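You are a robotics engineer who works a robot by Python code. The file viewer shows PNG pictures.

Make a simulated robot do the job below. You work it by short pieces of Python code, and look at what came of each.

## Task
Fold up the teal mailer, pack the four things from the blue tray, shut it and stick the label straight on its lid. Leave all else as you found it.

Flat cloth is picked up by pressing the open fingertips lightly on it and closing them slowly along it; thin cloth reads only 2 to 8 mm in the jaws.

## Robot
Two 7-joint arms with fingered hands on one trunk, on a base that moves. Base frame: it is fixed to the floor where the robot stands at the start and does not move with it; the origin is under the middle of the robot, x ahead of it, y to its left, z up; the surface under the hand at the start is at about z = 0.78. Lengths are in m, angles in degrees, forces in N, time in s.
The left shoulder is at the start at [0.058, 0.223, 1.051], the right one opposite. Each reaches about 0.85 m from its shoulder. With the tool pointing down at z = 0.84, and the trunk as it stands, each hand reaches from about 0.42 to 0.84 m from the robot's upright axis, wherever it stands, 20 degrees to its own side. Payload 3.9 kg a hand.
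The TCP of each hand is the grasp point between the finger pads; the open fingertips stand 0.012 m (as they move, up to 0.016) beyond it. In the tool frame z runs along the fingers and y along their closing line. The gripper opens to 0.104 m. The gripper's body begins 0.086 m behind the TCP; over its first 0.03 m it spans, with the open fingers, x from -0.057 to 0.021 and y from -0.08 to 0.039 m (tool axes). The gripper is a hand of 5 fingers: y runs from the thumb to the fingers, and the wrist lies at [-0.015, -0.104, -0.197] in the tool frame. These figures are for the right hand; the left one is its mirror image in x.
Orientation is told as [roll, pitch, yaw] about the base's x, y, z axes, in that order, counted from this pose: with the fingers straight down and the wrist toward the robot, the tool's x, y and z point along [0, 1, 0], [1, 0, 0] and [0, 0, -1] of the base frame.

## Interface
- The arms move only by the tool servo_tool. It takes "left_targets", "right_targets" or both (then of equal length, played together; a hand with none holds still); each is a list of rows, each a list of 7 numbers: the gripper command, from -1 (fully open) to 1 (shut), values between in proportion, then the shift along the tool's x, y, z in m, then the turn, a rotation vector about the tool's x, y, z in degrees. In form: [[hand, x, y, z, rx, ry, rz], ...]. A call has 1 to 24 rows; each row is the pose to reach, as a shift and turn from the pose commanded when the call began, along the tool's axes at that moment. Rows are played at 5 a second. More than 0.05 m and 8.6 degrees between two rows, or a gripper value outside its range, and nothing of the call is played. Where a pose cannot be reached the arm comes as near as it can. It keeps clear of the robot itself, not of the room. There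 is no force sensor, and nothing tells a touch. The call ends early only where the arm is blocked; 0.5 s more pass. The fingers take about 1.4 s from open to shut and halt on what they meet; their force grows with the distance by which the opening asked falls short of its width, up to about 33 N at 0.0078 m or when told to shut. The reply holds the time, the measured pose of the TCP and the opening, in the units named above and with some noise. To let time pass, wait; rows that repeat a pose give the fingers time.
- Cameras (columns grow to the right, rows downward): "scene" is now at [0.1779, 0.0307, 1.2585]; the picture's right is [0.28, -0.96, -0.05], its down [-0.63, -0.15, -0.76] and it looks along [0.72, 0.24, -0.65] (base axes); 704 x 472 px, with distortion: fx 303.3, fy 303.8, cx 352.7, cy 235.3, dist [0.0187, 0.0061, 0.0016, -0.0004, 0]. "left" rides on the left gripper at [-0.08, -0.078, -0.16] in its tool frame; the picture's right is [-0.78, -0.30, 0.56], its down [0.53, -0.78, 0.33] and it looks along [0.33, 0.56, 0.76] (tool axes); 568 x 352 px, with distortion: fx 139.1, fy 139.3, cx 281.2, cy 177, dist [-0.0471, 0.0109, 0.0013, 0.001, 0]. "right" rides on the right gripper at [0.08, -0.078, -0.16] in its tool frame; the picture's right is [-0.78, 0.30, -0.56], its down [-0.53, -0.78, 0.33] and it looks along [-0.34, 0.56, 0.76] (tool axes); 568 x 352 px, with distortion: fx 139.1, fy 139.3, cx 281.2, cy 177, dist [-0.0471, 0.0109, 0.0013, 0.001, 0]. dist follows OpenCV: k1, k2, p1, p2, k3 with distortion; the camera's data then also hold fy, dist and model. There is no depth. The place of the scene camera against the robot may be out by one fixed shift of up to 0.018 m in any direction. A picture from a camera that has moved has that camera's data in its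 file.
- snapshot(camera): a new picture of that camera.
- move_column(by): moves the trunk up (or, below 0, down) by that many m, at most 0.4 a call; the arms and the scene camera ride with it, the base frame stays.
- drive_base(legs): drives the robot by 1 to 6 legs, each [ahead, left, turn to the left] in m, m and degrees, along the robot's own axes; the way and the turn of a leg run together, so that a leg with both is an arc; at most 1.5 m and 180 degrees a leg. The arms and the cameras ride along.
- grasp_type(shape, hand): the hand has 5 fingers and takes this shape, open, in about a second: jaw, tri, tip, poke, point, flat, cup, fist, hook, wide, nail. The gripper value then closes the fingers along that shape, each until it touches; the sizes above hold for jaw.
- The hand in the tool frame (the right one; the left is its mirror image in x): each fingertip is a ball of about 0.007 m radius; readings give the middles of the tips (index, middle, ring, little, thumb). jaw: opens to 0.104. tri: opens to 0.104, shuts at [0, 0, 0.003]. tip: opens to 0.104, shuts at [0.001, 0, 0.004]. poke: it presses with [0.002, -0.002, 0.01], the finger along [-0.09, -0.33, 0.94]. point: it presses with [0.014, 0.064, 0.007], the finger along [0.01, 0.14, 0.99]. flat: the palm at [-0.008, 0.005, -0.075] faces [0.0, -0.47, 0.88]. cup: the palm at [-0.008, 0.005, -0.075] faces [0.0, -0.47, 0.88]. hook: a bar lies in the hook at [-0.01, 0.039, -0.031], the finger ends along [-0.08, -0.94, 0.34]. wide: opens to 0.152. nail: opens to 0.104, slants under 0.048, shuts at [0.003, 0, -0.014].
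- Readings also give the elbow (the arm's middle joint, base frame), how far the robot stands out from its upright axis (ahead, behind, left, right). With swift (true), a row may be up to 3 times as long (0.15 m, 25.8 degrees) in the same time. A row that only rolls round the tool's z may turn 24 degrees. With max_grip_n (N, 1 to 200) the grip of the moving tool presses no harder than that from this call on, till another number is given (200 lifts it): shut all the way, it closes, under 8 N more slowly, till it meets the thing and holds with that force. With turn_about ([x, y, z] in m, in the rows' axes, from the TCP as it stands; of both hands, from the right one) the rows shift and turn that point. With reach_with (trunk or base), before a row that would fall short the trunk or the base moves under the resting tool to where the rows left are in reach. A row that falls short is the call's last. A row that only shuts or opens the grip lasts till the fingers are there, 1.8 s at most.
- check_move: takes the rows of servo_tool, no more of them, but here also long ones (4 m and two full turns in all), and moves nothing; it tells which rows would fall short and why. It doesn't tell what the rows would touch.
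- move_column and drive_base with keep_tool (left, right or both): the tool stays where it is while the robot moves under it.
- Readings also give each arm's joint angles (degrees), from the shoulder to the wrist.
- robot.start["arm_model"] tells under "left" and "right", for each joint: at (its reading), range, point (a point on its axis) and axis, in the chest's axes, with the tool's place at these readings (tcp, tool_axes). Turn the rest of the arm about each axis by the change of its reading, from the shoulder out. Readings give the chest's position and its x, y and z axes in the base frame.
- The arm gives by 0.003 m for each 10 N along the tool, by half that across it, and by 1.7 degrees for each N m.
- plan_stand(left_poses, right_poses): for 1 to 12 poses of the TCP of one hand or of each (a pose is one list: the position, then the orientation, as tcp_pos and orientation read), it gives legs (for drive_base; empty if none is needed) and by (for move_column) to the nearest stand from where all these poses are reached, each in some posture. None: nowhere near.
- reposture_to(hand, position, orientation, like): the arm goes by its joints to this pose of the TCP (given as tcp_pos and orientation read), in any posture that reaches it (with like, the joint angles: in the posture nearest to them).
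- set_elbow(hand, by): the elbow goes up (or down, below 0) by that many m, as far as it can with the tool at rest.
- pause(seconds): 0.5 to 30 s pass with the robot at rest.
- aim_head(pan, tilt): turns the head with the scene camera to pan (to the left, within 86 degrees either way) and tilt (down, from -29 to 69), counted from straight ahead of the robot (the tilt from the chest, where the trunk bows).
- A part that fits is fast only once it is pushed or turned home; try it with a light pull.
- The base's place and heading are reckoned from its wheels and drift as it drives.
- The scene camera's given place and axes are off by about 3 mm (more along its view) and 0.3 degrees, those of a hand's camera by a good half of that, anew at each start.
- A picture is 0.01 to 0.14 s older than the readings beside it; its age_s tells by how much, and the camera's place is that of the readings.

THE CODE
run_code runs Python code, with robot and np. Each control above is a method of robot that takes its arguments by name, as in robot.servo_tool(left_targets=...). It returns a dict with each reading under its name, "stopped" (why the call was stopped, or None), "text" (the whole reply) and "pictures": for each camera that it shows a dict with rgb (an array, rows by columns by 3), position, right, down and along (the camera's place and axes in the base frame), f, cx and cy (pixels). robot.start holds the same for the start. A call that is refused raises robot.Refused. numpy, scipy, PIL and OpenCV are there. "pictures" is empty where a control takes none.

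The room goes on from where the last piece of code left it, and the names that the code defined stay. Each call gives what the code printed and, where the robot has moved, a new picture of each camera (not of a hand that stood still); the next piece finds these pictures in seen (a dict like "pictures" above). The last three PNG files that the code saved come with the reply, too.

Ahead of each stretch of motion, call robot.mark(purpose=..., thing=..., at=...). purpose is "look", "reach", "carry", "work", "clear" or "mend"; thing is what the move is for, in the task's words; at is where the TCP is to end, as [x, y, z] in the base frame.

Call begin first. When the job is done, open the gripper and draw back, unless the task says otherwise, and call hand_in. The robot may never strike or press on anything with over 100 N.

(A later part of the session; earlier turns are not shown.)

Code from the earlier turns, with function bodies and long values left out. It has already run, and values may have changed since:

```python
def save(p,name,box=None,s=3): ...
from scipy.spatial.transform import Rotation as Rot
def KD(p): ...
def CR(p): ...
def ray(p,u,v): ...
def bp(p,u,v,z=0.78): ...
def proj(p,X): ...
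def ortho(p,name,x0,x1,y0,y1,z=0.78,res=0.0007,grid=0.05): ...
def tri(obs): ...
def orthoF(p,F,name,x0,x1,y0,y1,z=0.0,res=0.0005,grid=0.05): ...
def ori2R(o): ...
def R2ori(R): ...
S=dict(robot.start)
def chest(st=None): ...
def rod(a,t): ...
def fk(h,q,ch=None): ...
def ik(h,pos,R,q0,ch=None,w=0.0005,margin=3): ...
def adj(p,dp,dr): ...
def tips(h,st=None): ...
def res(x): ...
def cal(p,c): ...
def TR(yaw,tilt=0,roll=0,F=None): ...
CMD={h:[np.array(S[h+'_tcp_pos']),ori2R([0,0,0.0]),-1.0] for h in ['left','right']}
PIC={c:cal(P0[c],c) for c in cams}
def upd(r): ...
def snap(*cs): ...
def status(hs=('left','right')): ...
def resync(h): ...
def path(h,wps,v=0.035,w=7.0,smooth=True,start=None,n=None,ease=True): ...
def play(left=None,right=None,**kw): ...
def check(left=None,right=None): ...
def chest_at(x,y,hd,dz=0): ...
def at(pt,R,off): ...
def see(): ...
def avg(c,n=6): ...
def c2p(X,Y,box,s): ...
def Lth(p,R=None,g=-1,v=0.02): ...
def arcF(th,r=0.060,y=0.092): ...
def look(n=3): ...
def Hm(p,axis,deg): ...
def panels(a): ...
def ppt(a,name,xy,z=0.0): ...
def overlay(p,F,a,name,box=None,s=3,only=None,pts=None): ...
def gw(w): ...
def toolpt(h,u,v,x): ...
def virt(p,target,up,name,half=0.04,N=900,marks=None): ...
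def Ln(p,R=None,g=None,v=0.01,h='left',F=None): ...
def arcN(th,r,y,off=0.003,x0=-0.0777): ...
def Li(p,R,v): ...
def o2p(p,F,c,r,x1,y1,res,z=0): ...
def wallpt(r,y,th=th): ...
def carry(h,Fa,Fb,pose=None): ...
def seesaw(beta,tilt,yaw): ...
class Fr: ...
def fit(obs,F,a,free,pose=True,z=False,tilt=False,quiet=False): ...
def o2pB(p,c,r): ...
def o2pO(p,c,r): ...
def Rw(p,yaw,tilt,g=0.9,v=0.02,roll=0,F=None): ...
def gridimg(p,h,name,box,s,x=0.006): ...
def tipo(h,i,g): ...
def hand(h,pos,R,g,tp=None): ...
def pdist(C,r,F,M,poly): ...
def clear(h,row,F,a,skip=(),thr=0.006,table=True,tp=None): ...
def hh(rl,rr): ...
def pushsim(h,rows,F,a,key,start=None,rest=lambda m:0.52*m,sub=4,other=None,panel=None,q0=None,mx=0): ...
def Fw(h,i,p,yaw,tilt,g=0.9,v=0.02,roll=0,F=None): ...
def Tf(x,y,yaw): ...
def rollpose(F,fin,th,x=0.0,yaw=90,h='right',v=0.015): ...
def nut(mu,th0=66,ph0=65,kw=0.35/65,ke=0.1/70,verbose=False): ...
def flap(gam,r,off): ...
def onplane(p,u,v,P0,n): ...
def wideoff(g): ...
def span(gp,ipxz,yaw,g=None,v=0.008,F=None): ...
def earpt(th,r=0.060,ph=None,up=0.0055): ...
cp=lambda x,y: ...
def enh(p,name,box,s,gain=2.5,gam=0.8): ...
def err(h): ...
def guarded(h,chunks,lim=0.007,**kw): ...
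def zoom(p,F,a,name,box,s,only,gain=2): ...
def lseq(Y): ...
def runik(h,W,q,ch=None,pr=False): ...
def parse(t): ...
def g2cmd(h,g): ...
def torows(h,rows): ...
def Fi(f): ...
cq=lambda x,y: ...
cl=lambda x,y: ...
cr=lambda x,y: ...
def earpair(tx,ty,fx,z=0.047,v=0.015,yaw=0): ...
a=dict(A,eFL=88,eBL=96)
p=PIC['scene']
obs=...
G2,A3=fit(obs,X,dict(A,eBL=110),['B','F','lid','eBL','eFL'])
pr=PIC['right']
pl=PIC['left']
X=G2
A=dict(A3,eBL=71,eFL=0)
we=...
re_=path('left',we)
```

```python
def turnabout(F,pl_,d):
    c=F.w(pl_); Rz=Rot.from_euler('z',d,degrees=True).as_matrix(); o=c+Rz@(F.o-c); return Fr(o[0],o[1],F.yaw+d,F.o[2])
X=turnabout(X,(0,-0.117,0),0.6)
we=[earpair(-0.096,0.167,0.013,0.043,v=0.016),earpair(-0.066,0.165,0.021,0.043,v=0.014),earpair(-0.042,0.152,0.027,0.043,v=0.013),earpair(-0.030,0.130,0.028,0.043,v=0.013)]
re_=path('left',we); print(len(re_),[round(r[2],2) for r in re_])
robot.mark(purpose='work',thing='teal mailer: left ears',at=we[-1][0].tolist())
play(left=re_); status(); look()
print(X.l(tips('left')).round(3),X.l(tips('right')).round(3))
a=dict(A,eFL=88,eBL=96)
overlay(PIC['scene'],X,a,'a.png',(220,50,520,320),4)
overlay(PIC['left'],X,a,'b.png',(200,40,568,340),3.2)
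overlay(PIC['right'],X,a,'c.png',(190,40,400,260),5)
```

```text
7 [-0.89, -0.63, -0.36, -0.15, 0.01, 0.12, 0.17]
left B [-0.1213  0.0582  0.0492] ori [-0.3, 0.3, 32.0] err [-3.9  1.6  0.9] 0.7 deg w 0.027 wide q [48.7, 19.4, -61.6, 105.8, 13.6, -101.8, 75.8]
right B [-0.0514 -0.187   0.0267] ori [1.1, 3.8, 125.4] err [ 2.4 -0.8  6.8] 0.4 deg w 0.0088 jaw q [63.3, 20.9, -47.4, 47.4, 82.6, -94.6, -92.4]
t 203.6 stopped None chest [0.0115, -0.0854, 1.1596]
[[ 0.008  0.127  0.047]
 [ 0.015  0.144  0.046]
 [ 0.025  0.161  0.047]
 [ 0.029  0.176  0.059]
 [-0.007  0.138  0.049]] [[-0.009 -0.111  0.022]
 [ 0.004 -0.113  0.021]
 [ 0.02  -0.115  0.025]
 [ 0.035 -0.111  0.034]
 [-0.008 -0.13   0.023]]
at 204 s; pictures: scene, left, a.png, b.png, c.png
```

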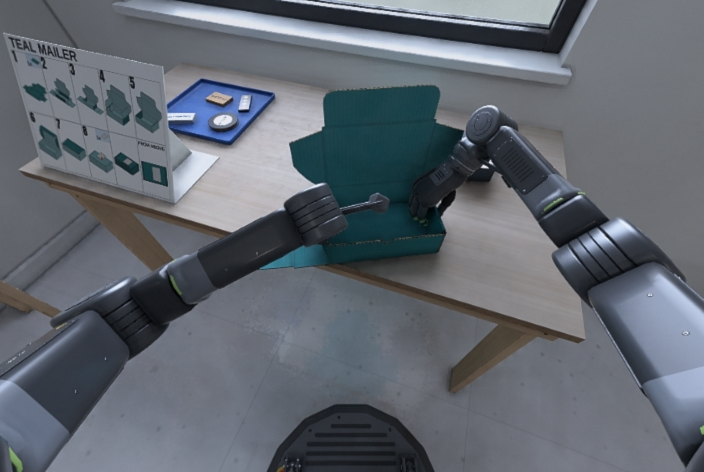

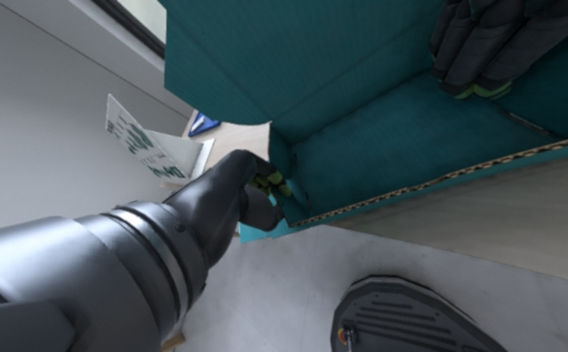

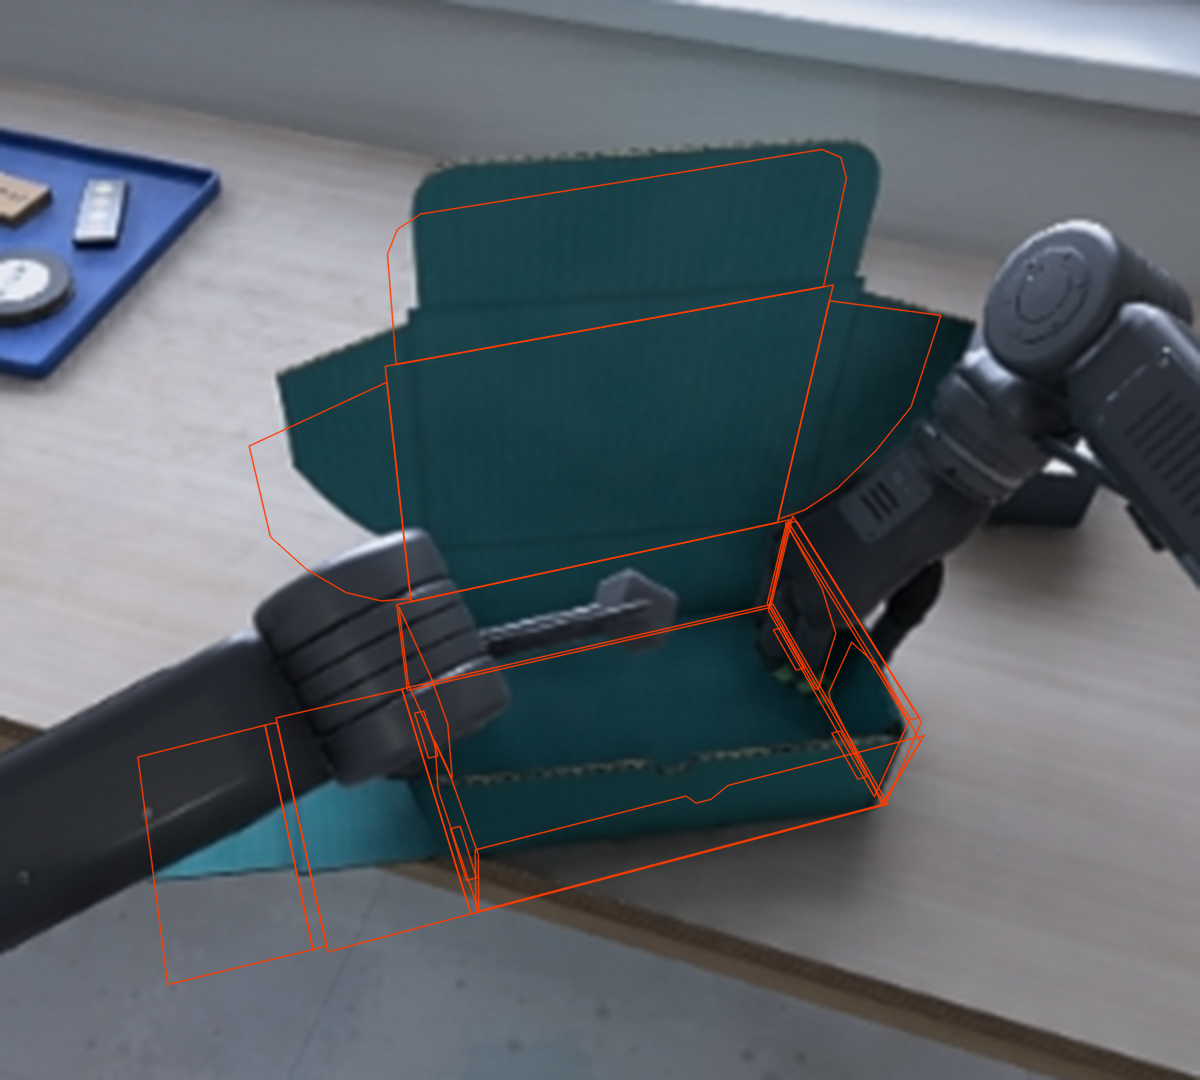

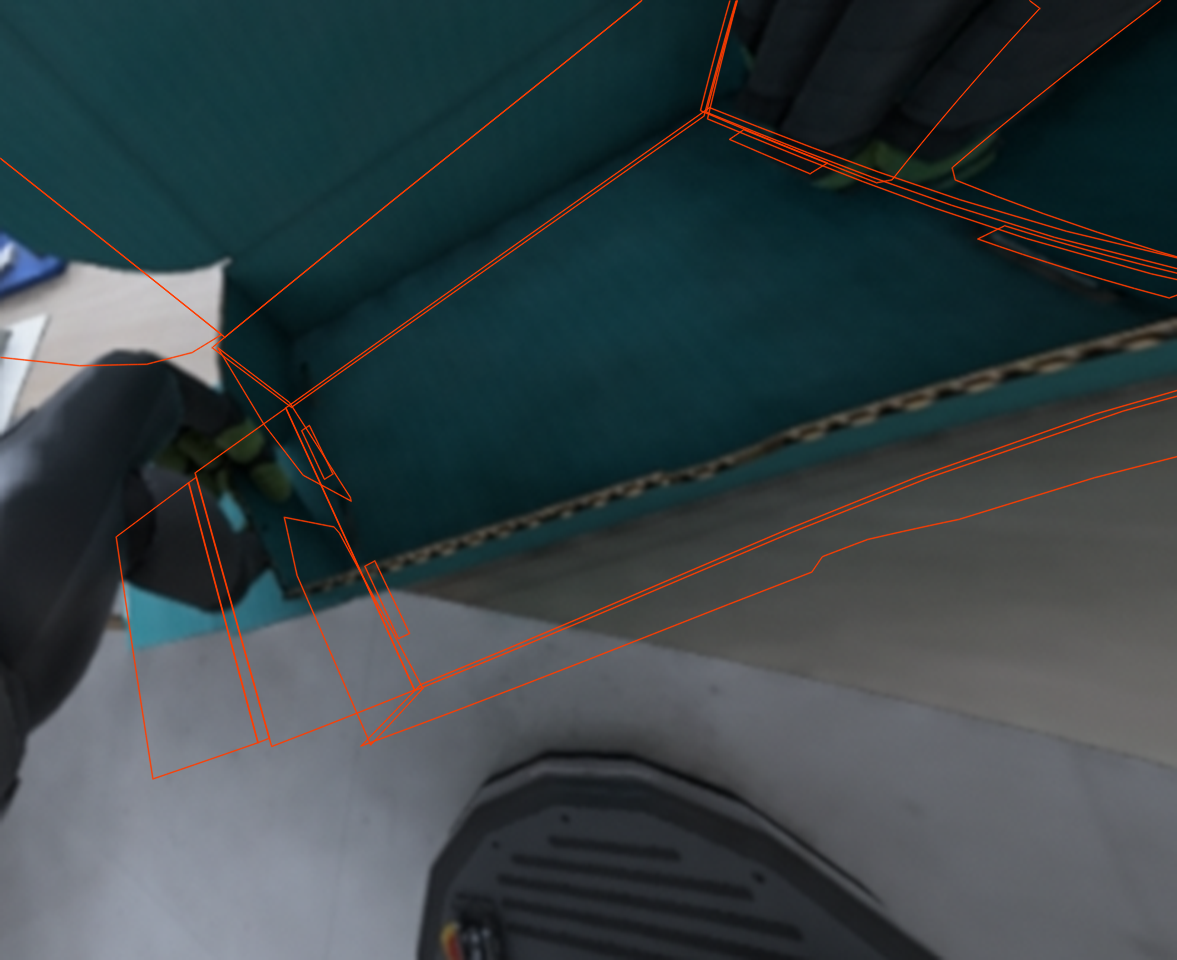

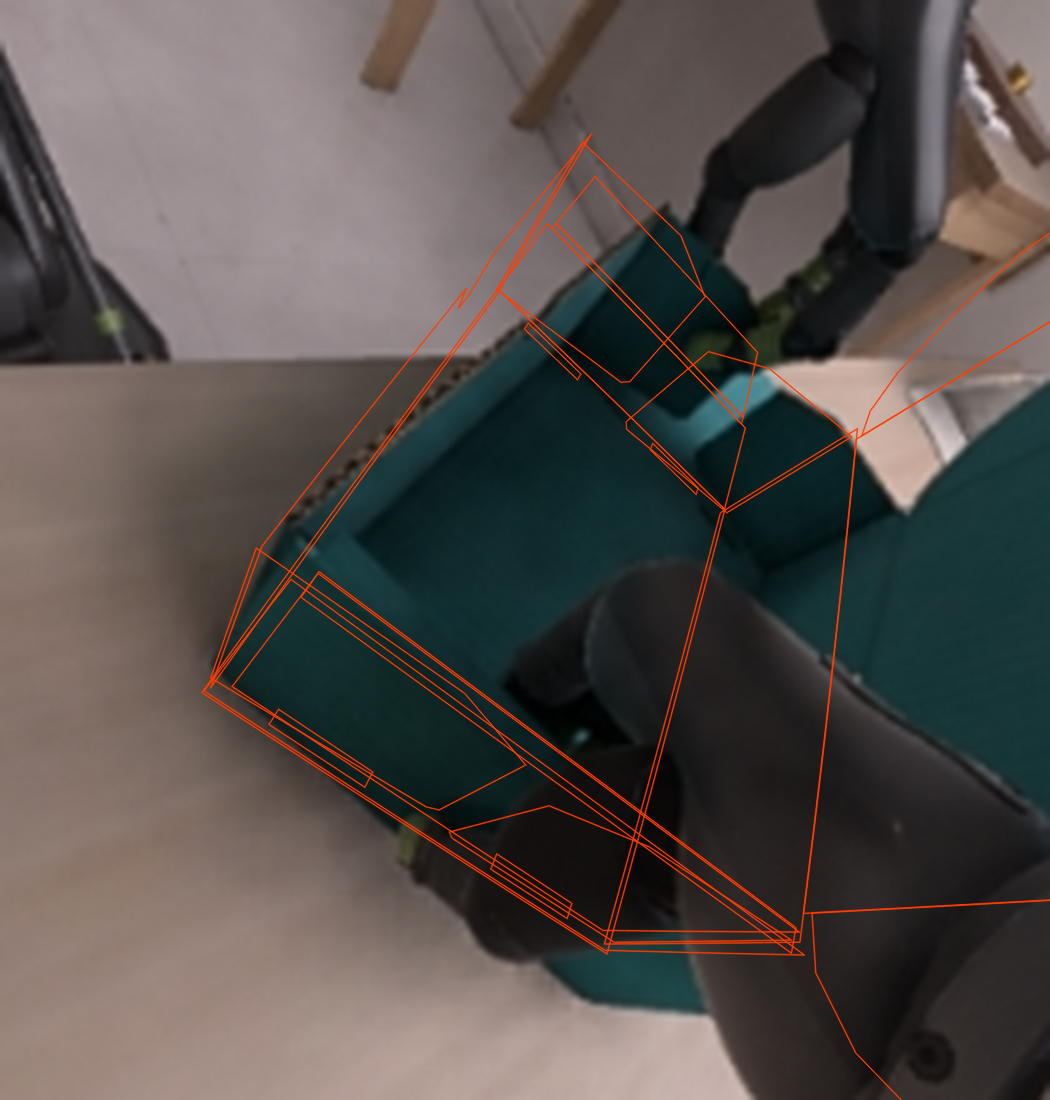

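```python
p=PIC['scene']; pl=PIC['left']; pr=PIC['right']
cl=lambda x,y:c2p(x,y,(200,40),3.2); cr=lambda x,y:c2p(x,y,(190,40),5)
obs=[(p,cq(276,377),'dL',(0.279,0.175)),(p,cq(975,323),'dR',(0.279,-0.175)),(p,cq(864,277),'lid',(0.3085,-0.109)),(p,cq(408,311),'lid',(0.3085,0.109)),(p,cq(872,814),'base',(-0.079,-0.121,-0.003)),(p,cq(668,770),'F',(-0.1435,0.0,-0.0015)),(p,cq(300,876),'oL',(-0.079,0.1955)),(p,cq(440,857),'base',(-0.079,0.12)),
(pl,cl(136,649),'iL',(-0.0735,0.2755)),(pl,cl(284,598),'F',(-0.1545,0.117,-0.0015)),(pl,cl(226,262),'B',(0.1545,0.117)),(pl,(166,87.5),'dL',(0.279,0.175)),
(pr,cr(211,670),'base',(-0.079,-0.121,-0.003)),(pr,cr(590,1000),'base',(0.079,-0.121,-0.003)),(pr,cr(666,204),'F',(-0.1545,0.117,-0.0015)),(pr,cr(697,452),'eBL',(0.0855,0.1916)),(pr,cr(777,390),'eBL',(0.1355,0.1916)),(pr,cr(684,419),'eFL',(-0.0825,0.1885)),(pr,cr(755,312),'eFL',(-0.1355,0.1916)),(pr,cr(905,513),'B',(0.1545,0.117))]
G,A2=fit(obs,turnabout(X,(0,-0.117,0),-12),dict(A,eFL=75),['B','F','lid','eBL','eFL'],z=True,tilt=True)
G2,A3=fit(obs,turnabout(X,(0,-0.117,0),-12),dict(A,eFL=75),['B','F','lid','eBL','eFL'])
print(G2.l(tips('left')).round(3),G2.l(tips('right')).round(3),S['left_fingertips'],S['right_fingertips'])
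zoom(pr,G2,A3,'c.png',(270,50,400,180),8,['eFL','eBL','F','B'],2.5)
zoom(pl,G2,A3,'b.png',(220,110,350,250),8,['eFL','eBL','F','B'],2.5)
```

```text
pose [5.638e-01 5.000e-04 7.820e-01] T [ 0.1177 -0.0923 -0.0003] yaw 22.36 pitch 0.3 roll -0.3 {'B': 89.0, 'F': 86.6, 'lid': 1.3, 'eBL': 74.0, 'eFL': 54.3} res [0.1, -1.2, 1.1, -0.9, -0.1, -0.3, 0.0, -0.6, 0.2, -0.3, 0.5, 0.4, -0.1, -2.0, 0.0, -0.9, -1.0, 0.7, 1.1, 2.1, -0.5, 2.9, -1.3, 1.3, 0.5, -0.2, -2.3, 0.7, 1.2, 2.3, 0.2, 1.3, 1.6, 2.0, -1.8, -3.7, 1.3, 3.3, 0.5, 1.1]
pose [5.637e-01 6.000e-04 7.823e-01] T [ 0.1176 -0.0922  0.    ] yaw 22.60 pitch 0.0 roll 0.0 {'B': 89.1, 'F': 86.7, 'lid': 1.6, 'eBL': 74.9, 'eFL': 55.4} res [0.4, -1.4, 1.2, -0.7, 0.2, -0.1, 0.5, -0.7, 0.3, -0.5, 0.8, 0.0, -0.1, -2.1, 0.1, -1.0, -1.8, 1.4, 1.0, 2.0, -0.7, 2.8, -2.0, 0.7, 0.6, 0.1, -2.3, 0.5, 1.6, 1.8, 0.1, 1.1, 1.6, 1.8, -1.5, -3.8, 1.8, 3.3, 0.7, 0.9]
[[-0.033  0.129  0.047]
 [-0.029  0.147  0.046]
 [-0.022  0.165  0.047]
 [-0.022  0.181  0.059]
 [-0.05   0.137  0.049]] [[-0.009 -0.109  0.022]
 [ 0.004 -0.108  0.021]
 [ 0.02  -0.107  0.025]
 [ 0.034 -0.101  0.034]
 [-0.005 -0.127  0.023]] [[-0.0068, 0.0116, -0.0004], [0.0108, 0.0184, 0.0007], [0.0276, 0.0285, -0.0002], [0.0426, 0.0315, -0.0124], [0.0046, -0.0036, -0.0023]] [[0.0011, 0.0105, 0.0017], [-0.0111, 0.0084, 0.0023], [-0.027, 0.0053, -0.0015], [-0.0423, 0.0079, -0.0111], [0.0014, -0.0081, 0.0018]]
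at 204 s; pictures: c.png, b.png
```

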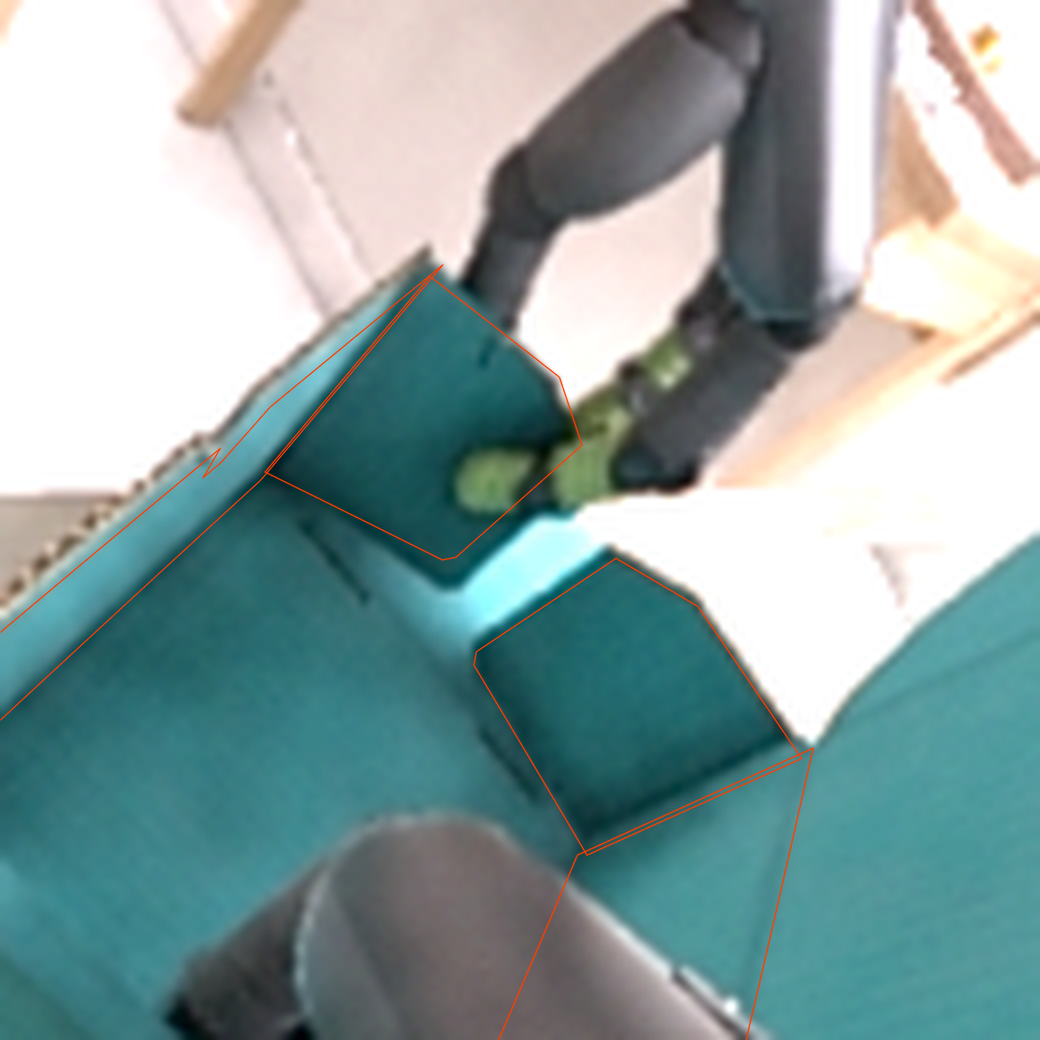

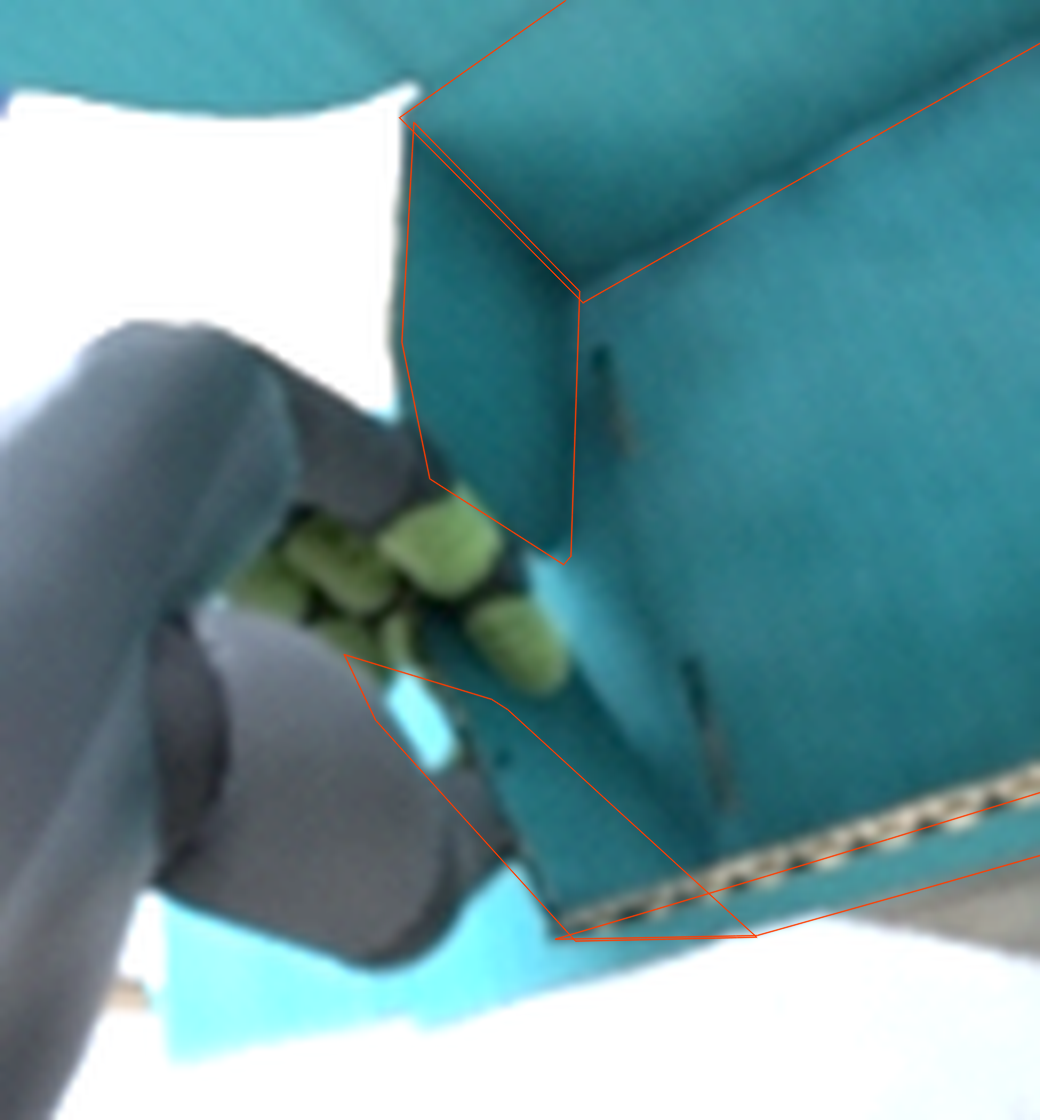

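```python
X=G2; A=dict(A3,eFL=68)
pr0=np.array(S['right_tcp_pos']); Rr=CMD['right'][1]
rr=path('right',[(pr0+[0,0,-0.001],Rr,1.0),(pr0+[0,0,0.003],Rr,0.45,0.004)],n=4,ease=False)
robot.mark(purpose='clear',thing='teal mailer: let go of the right wall',at=rr[-1][0].tolist())
P0=dict(PIC)
play(right=rr); status(); look(6)
print(X.l(tips('left')).round(3),X.l(tips('right')).round(3))
enh(P0['left'],'a.png',(400,30,568,170),6,3,0.8)
enh(PIC['left'],'b.png',(400,30,568,170),6,3,0.8)
zoom(PIC['right'],X,A,'c.png',(210,60,400,260),5,['oR','sR','F','B','eBL'],2.5)
```

```text
left B [-0.12    0.0559  0.0481] ori [0.0, 0.5, 32.2] err [-2.1 -0.2 -0.2] 0.6 deg w 0.0435 wide q [48.8, 19.1, -61.7, 105.7, 13.5, -102.4, 76.0]
right B [-0.0507 -0.1883  0.0291] ori [1.5, 3.8, 125.5] err [ 1.  -1.  -0.6] 0.1 deg w 0.0295 jaw q [63.5, 21.1, -47.3, 47.9, 82.6, -95.2, -91.7]
t 205.9 stopped None chest [0.0146, -0.0855, 1.1594]
[[-0.016  0.13   0.042]
 [-0.018  0.147  0.042]
 [-0.021  0.163  0.046]
 [-0.021  0.178  0.058]
 [-0.074  0.127  0.043]] [[-0.015 -0.102  0.022]
 [ 0.002 -0.1    0.023]
 [ 0.016 -0.095  0.025]
 [ 0.032 -0.089  0.036]
 [-0.001 -0.134  0.027]]
at 206 s; pictures: scene, right, left, a.png, b.png, c.png
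```

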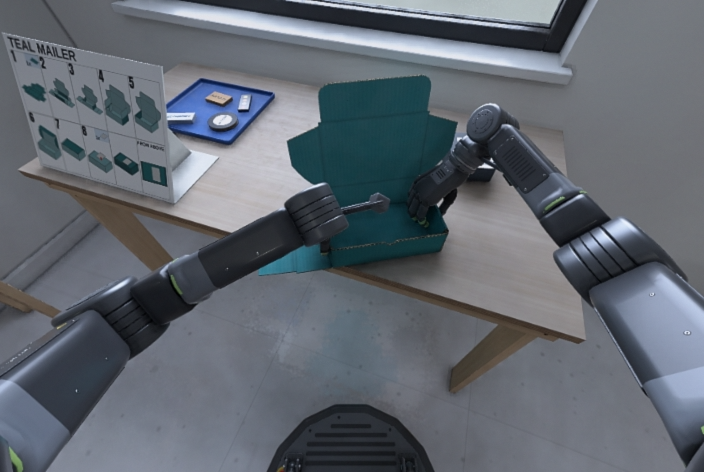

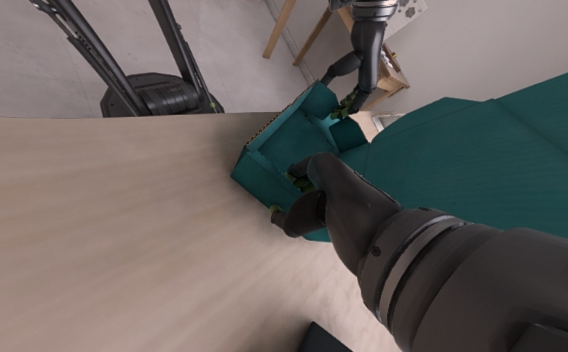

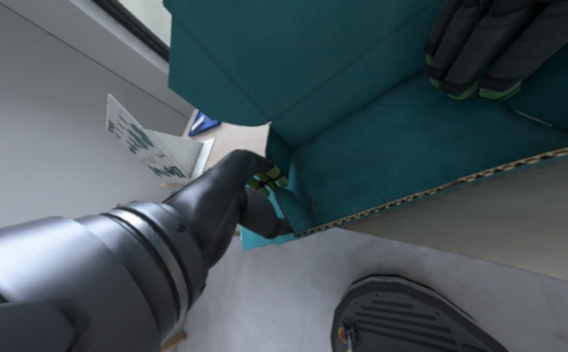

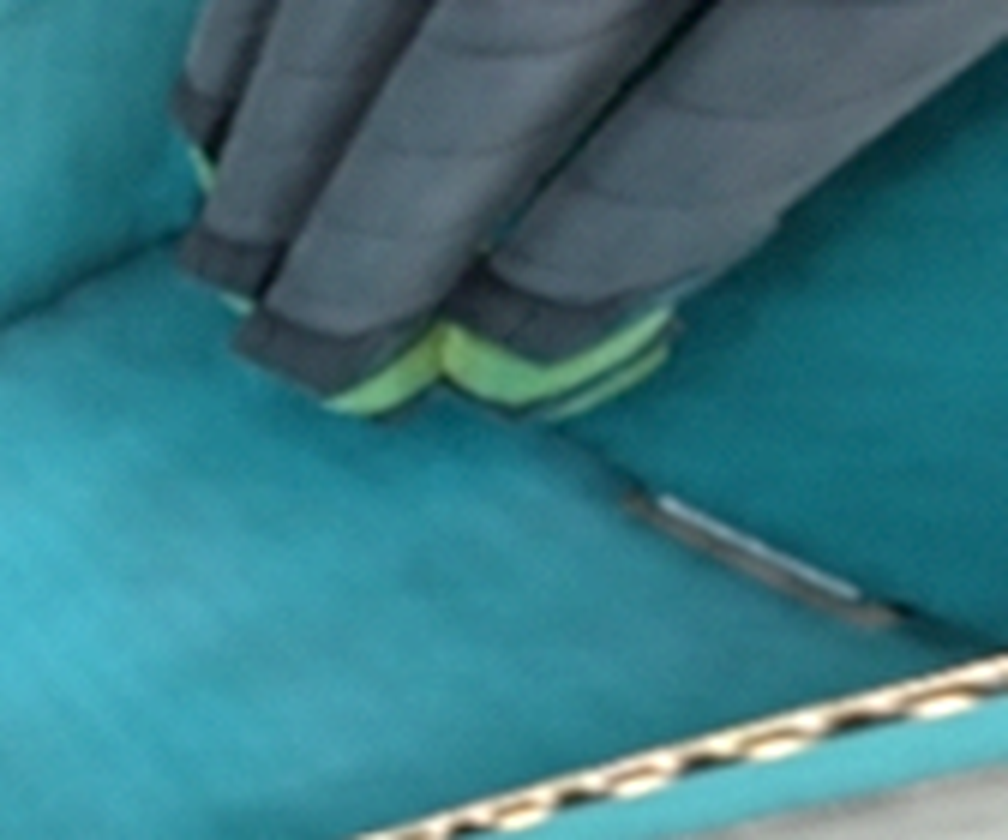

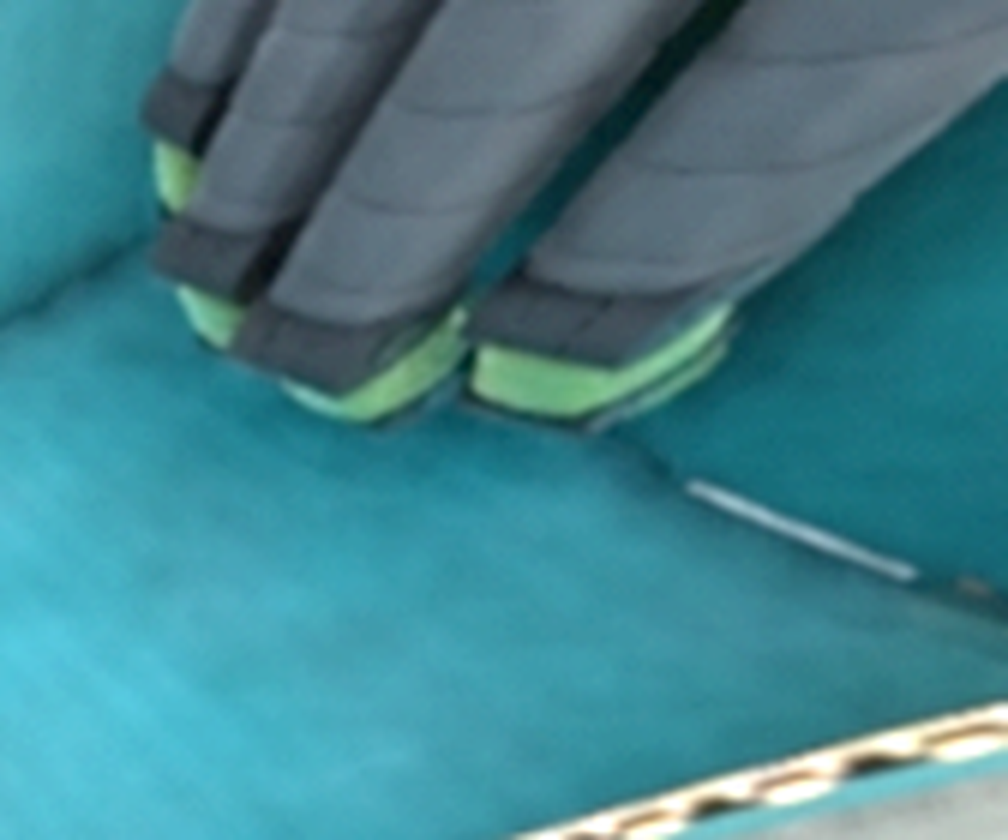

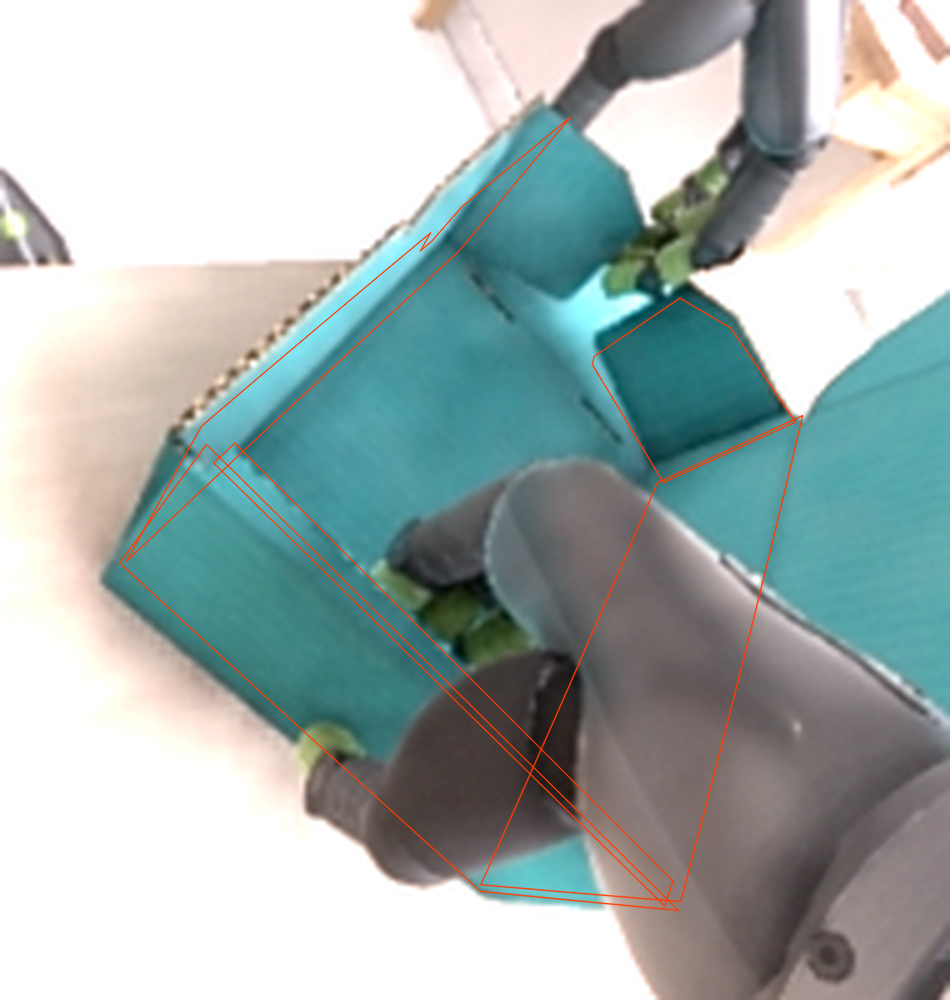

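```python
_=avg('left',24); _=avg('right',12); _=avg('scene',8)
p=PIC['scene']; pl=PIC['left']; pr=PIC['right']
enh(pl,'a.png',(495,95,568,145),15,3.2,0.9)
overlay(pl,X,A,'b.png',(200,40,568,340),3.2,only=['F','B','slotFL','slotBL','slotFR','slotBR','iL','dL'])
enh(p,'c.png',(250,60,490,290),5,1.6,0.8)
```

```text
at 206 s; pictures: a.png, b.png, c.png
```

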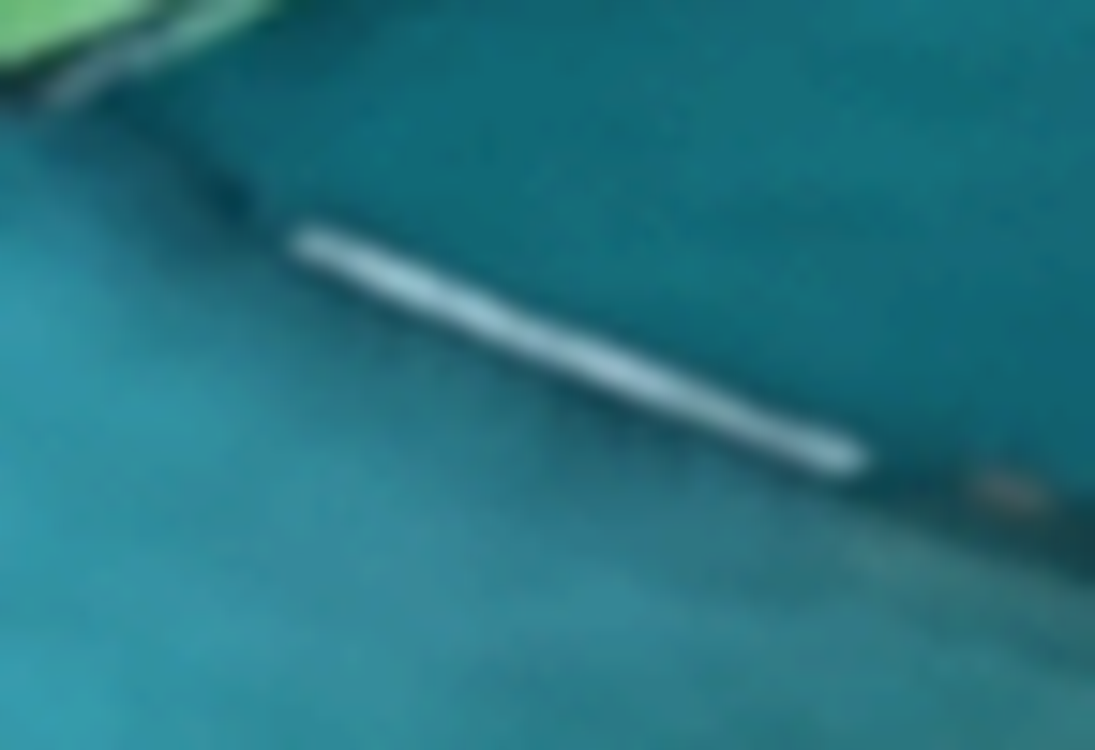

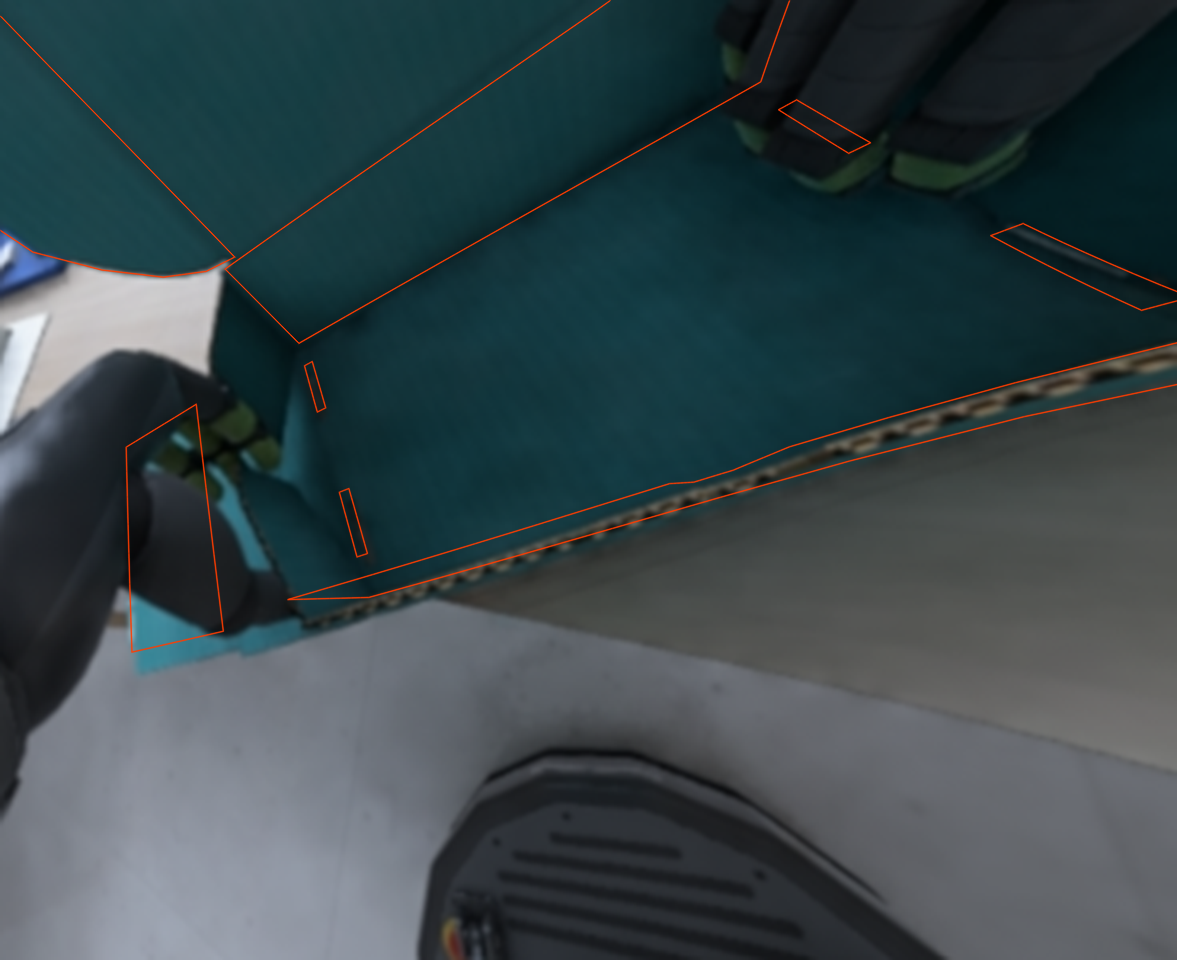

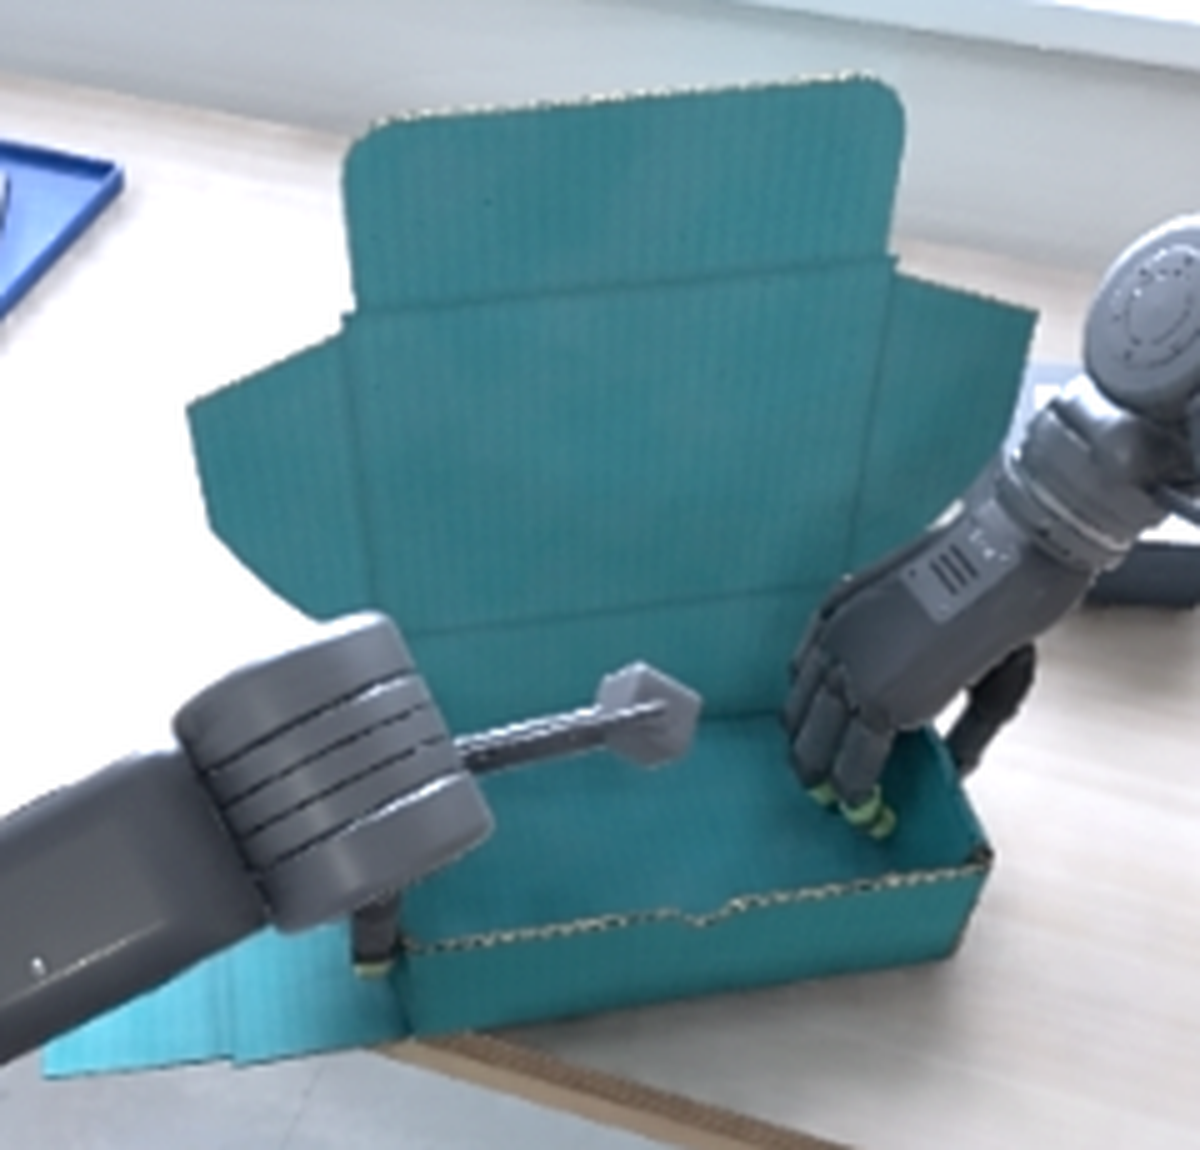

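```python
cq=lambda x,y:c2p(x,y,(250,60),5); cl=lambda x,y:c2p(x,y,(200,40),3.2); cr=lambda x,y:c2p(x,y,(210,60),5)
obs=[(p,cq(187,409),'dL',(0.279,0.175)),(p,cq(1037,312),'dR',(0.279,-0.175)),(p,cq(895,257),'lid',(0.3085,-0.109)),(p,cq(341,316),'lid',(0.3085,0.109)),(p,cq(953,958),'base',(-0.079,-0.121,-0.003)),(p,cq(700,922),'F',(-0.1435,0.0,-0.0015)),(p,cq(236,1067),'oL',(-0.079,0.1955)),(p,cq(44,1079),'iL',(-0.0735,0.2755)),(p,cq(408,1037),'base',(-0.079,0.12)),(p,cq(402,946),'F',(-0.1545,0.117,-0.0015)),(p,cq(990,864),'F',(-0.1545,-0.117,-0.0015)),
(pl,cl(140,675),'iL',(-0.0735,0.2755)),(pl,cl(300,626),'F',(-0.1545,0.117,-0.0015)),(pl,cl(226,266),'B',(0.1545,0.117)),(pl,cl(245,657),'oL',(-0.079,0.1955)),
(pr,cr(102,579),'base',(-0.079,-0.121,-0.003)),(pr,cr(487,897),'base',(0.079,-0.121,-0.003)),(pr,cr(540,96),'F',(-0.1545,0.117,-0.0015)),(pr,cr(596,340),'eBL',(0.0855,0.1916)),(pr,cr(690,281),'eBL',(0.1355,0.1916)),(pr,cr(562,299),'eFL',(-0.0825,0.1885)),(pr,cr(643,222),'eFL',(-0.1355,0.1916)),(pr,cr(630,170),'eFL',(-0.1475,0.168)),(pr,cr(806,420),'B',(0.1545,0.117))]
G2,A3=fit(obs,X,dict(A,eFL=50),['B','F','lid','eBL','eFL'])
X=G2;A=A3
print(X.l(tips('left')).round(3),X.l(tips('right')).round(4))
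zoom(pr,X,A,'c.png',(210,60,400,260),5,['oR','sR','F','B','eBL','eFL'],2.5)
zoom(pl,X,A,'b.png',(220,110,350,250),8,['eFL','eBL','F','B'],2.5)
for uv in [c2p(300,240,(495,95),15),c2p(860,460,(495,95),15),c2p(1010,490,(495,95),15)]: print(X.l(bp(pl,*uv,X.o[2]+0.001)).round(4))
```

```text
pose [ 0.5606 -0.0012  0.7823] T [ 0.1147 -0.0942  0.    ] yaw 25.20 pitch 0.0 roll 0.0 {'B': 80.5, 'F': 86.8, 'lid': 4.7, 'eBL': 80.0, 'eFL': 60.3} res [-0.3, -1.8, 0.9, 0.5, 1.0, 0.6, 1.3, -0.7, -0.8, 0.7, 0.1, -0.4, -0.5, -1.4, -0.7, -0.5, 0.6, -0.5, 1.5, -0.2, -0.6, 0.5, -0.8, 1.3, 1.9, 0.9, -1.8, 1.5, -0.3, 0.5, 1.4, 1.0, -1.0, -1.1, 2.0, 0.8, -0.0, -0.5, 1.0, 1.4, -0.4, -0.9, 0.5, -0.1, -0.1, 1.4, -0.2, -0.7]
[[-0.006  0.13   0.042]
 [-0.008  0.148  0.042]
 [-0.01   0.164  0.046]
 [-0.009  0.179  0.058]
 [-0.065  0.131  0.043]] [[-0.0161 -0.1011  0.0223]
 [ 0.0012 -0.1     0.0234]
 [ 0.0156 -0.0956  0.0248]
 [ 0.0312 -0.0898  0.0364]
 [-0.0038 -0.1338  0.0269]]
[-0.0265 -0.1126  0.001 ]
[-0.0508 -0.1131  0.001 ]
[-0.0548 -0.1141  0.001 ]
at 206 s; pictures: c.png, b.png
```

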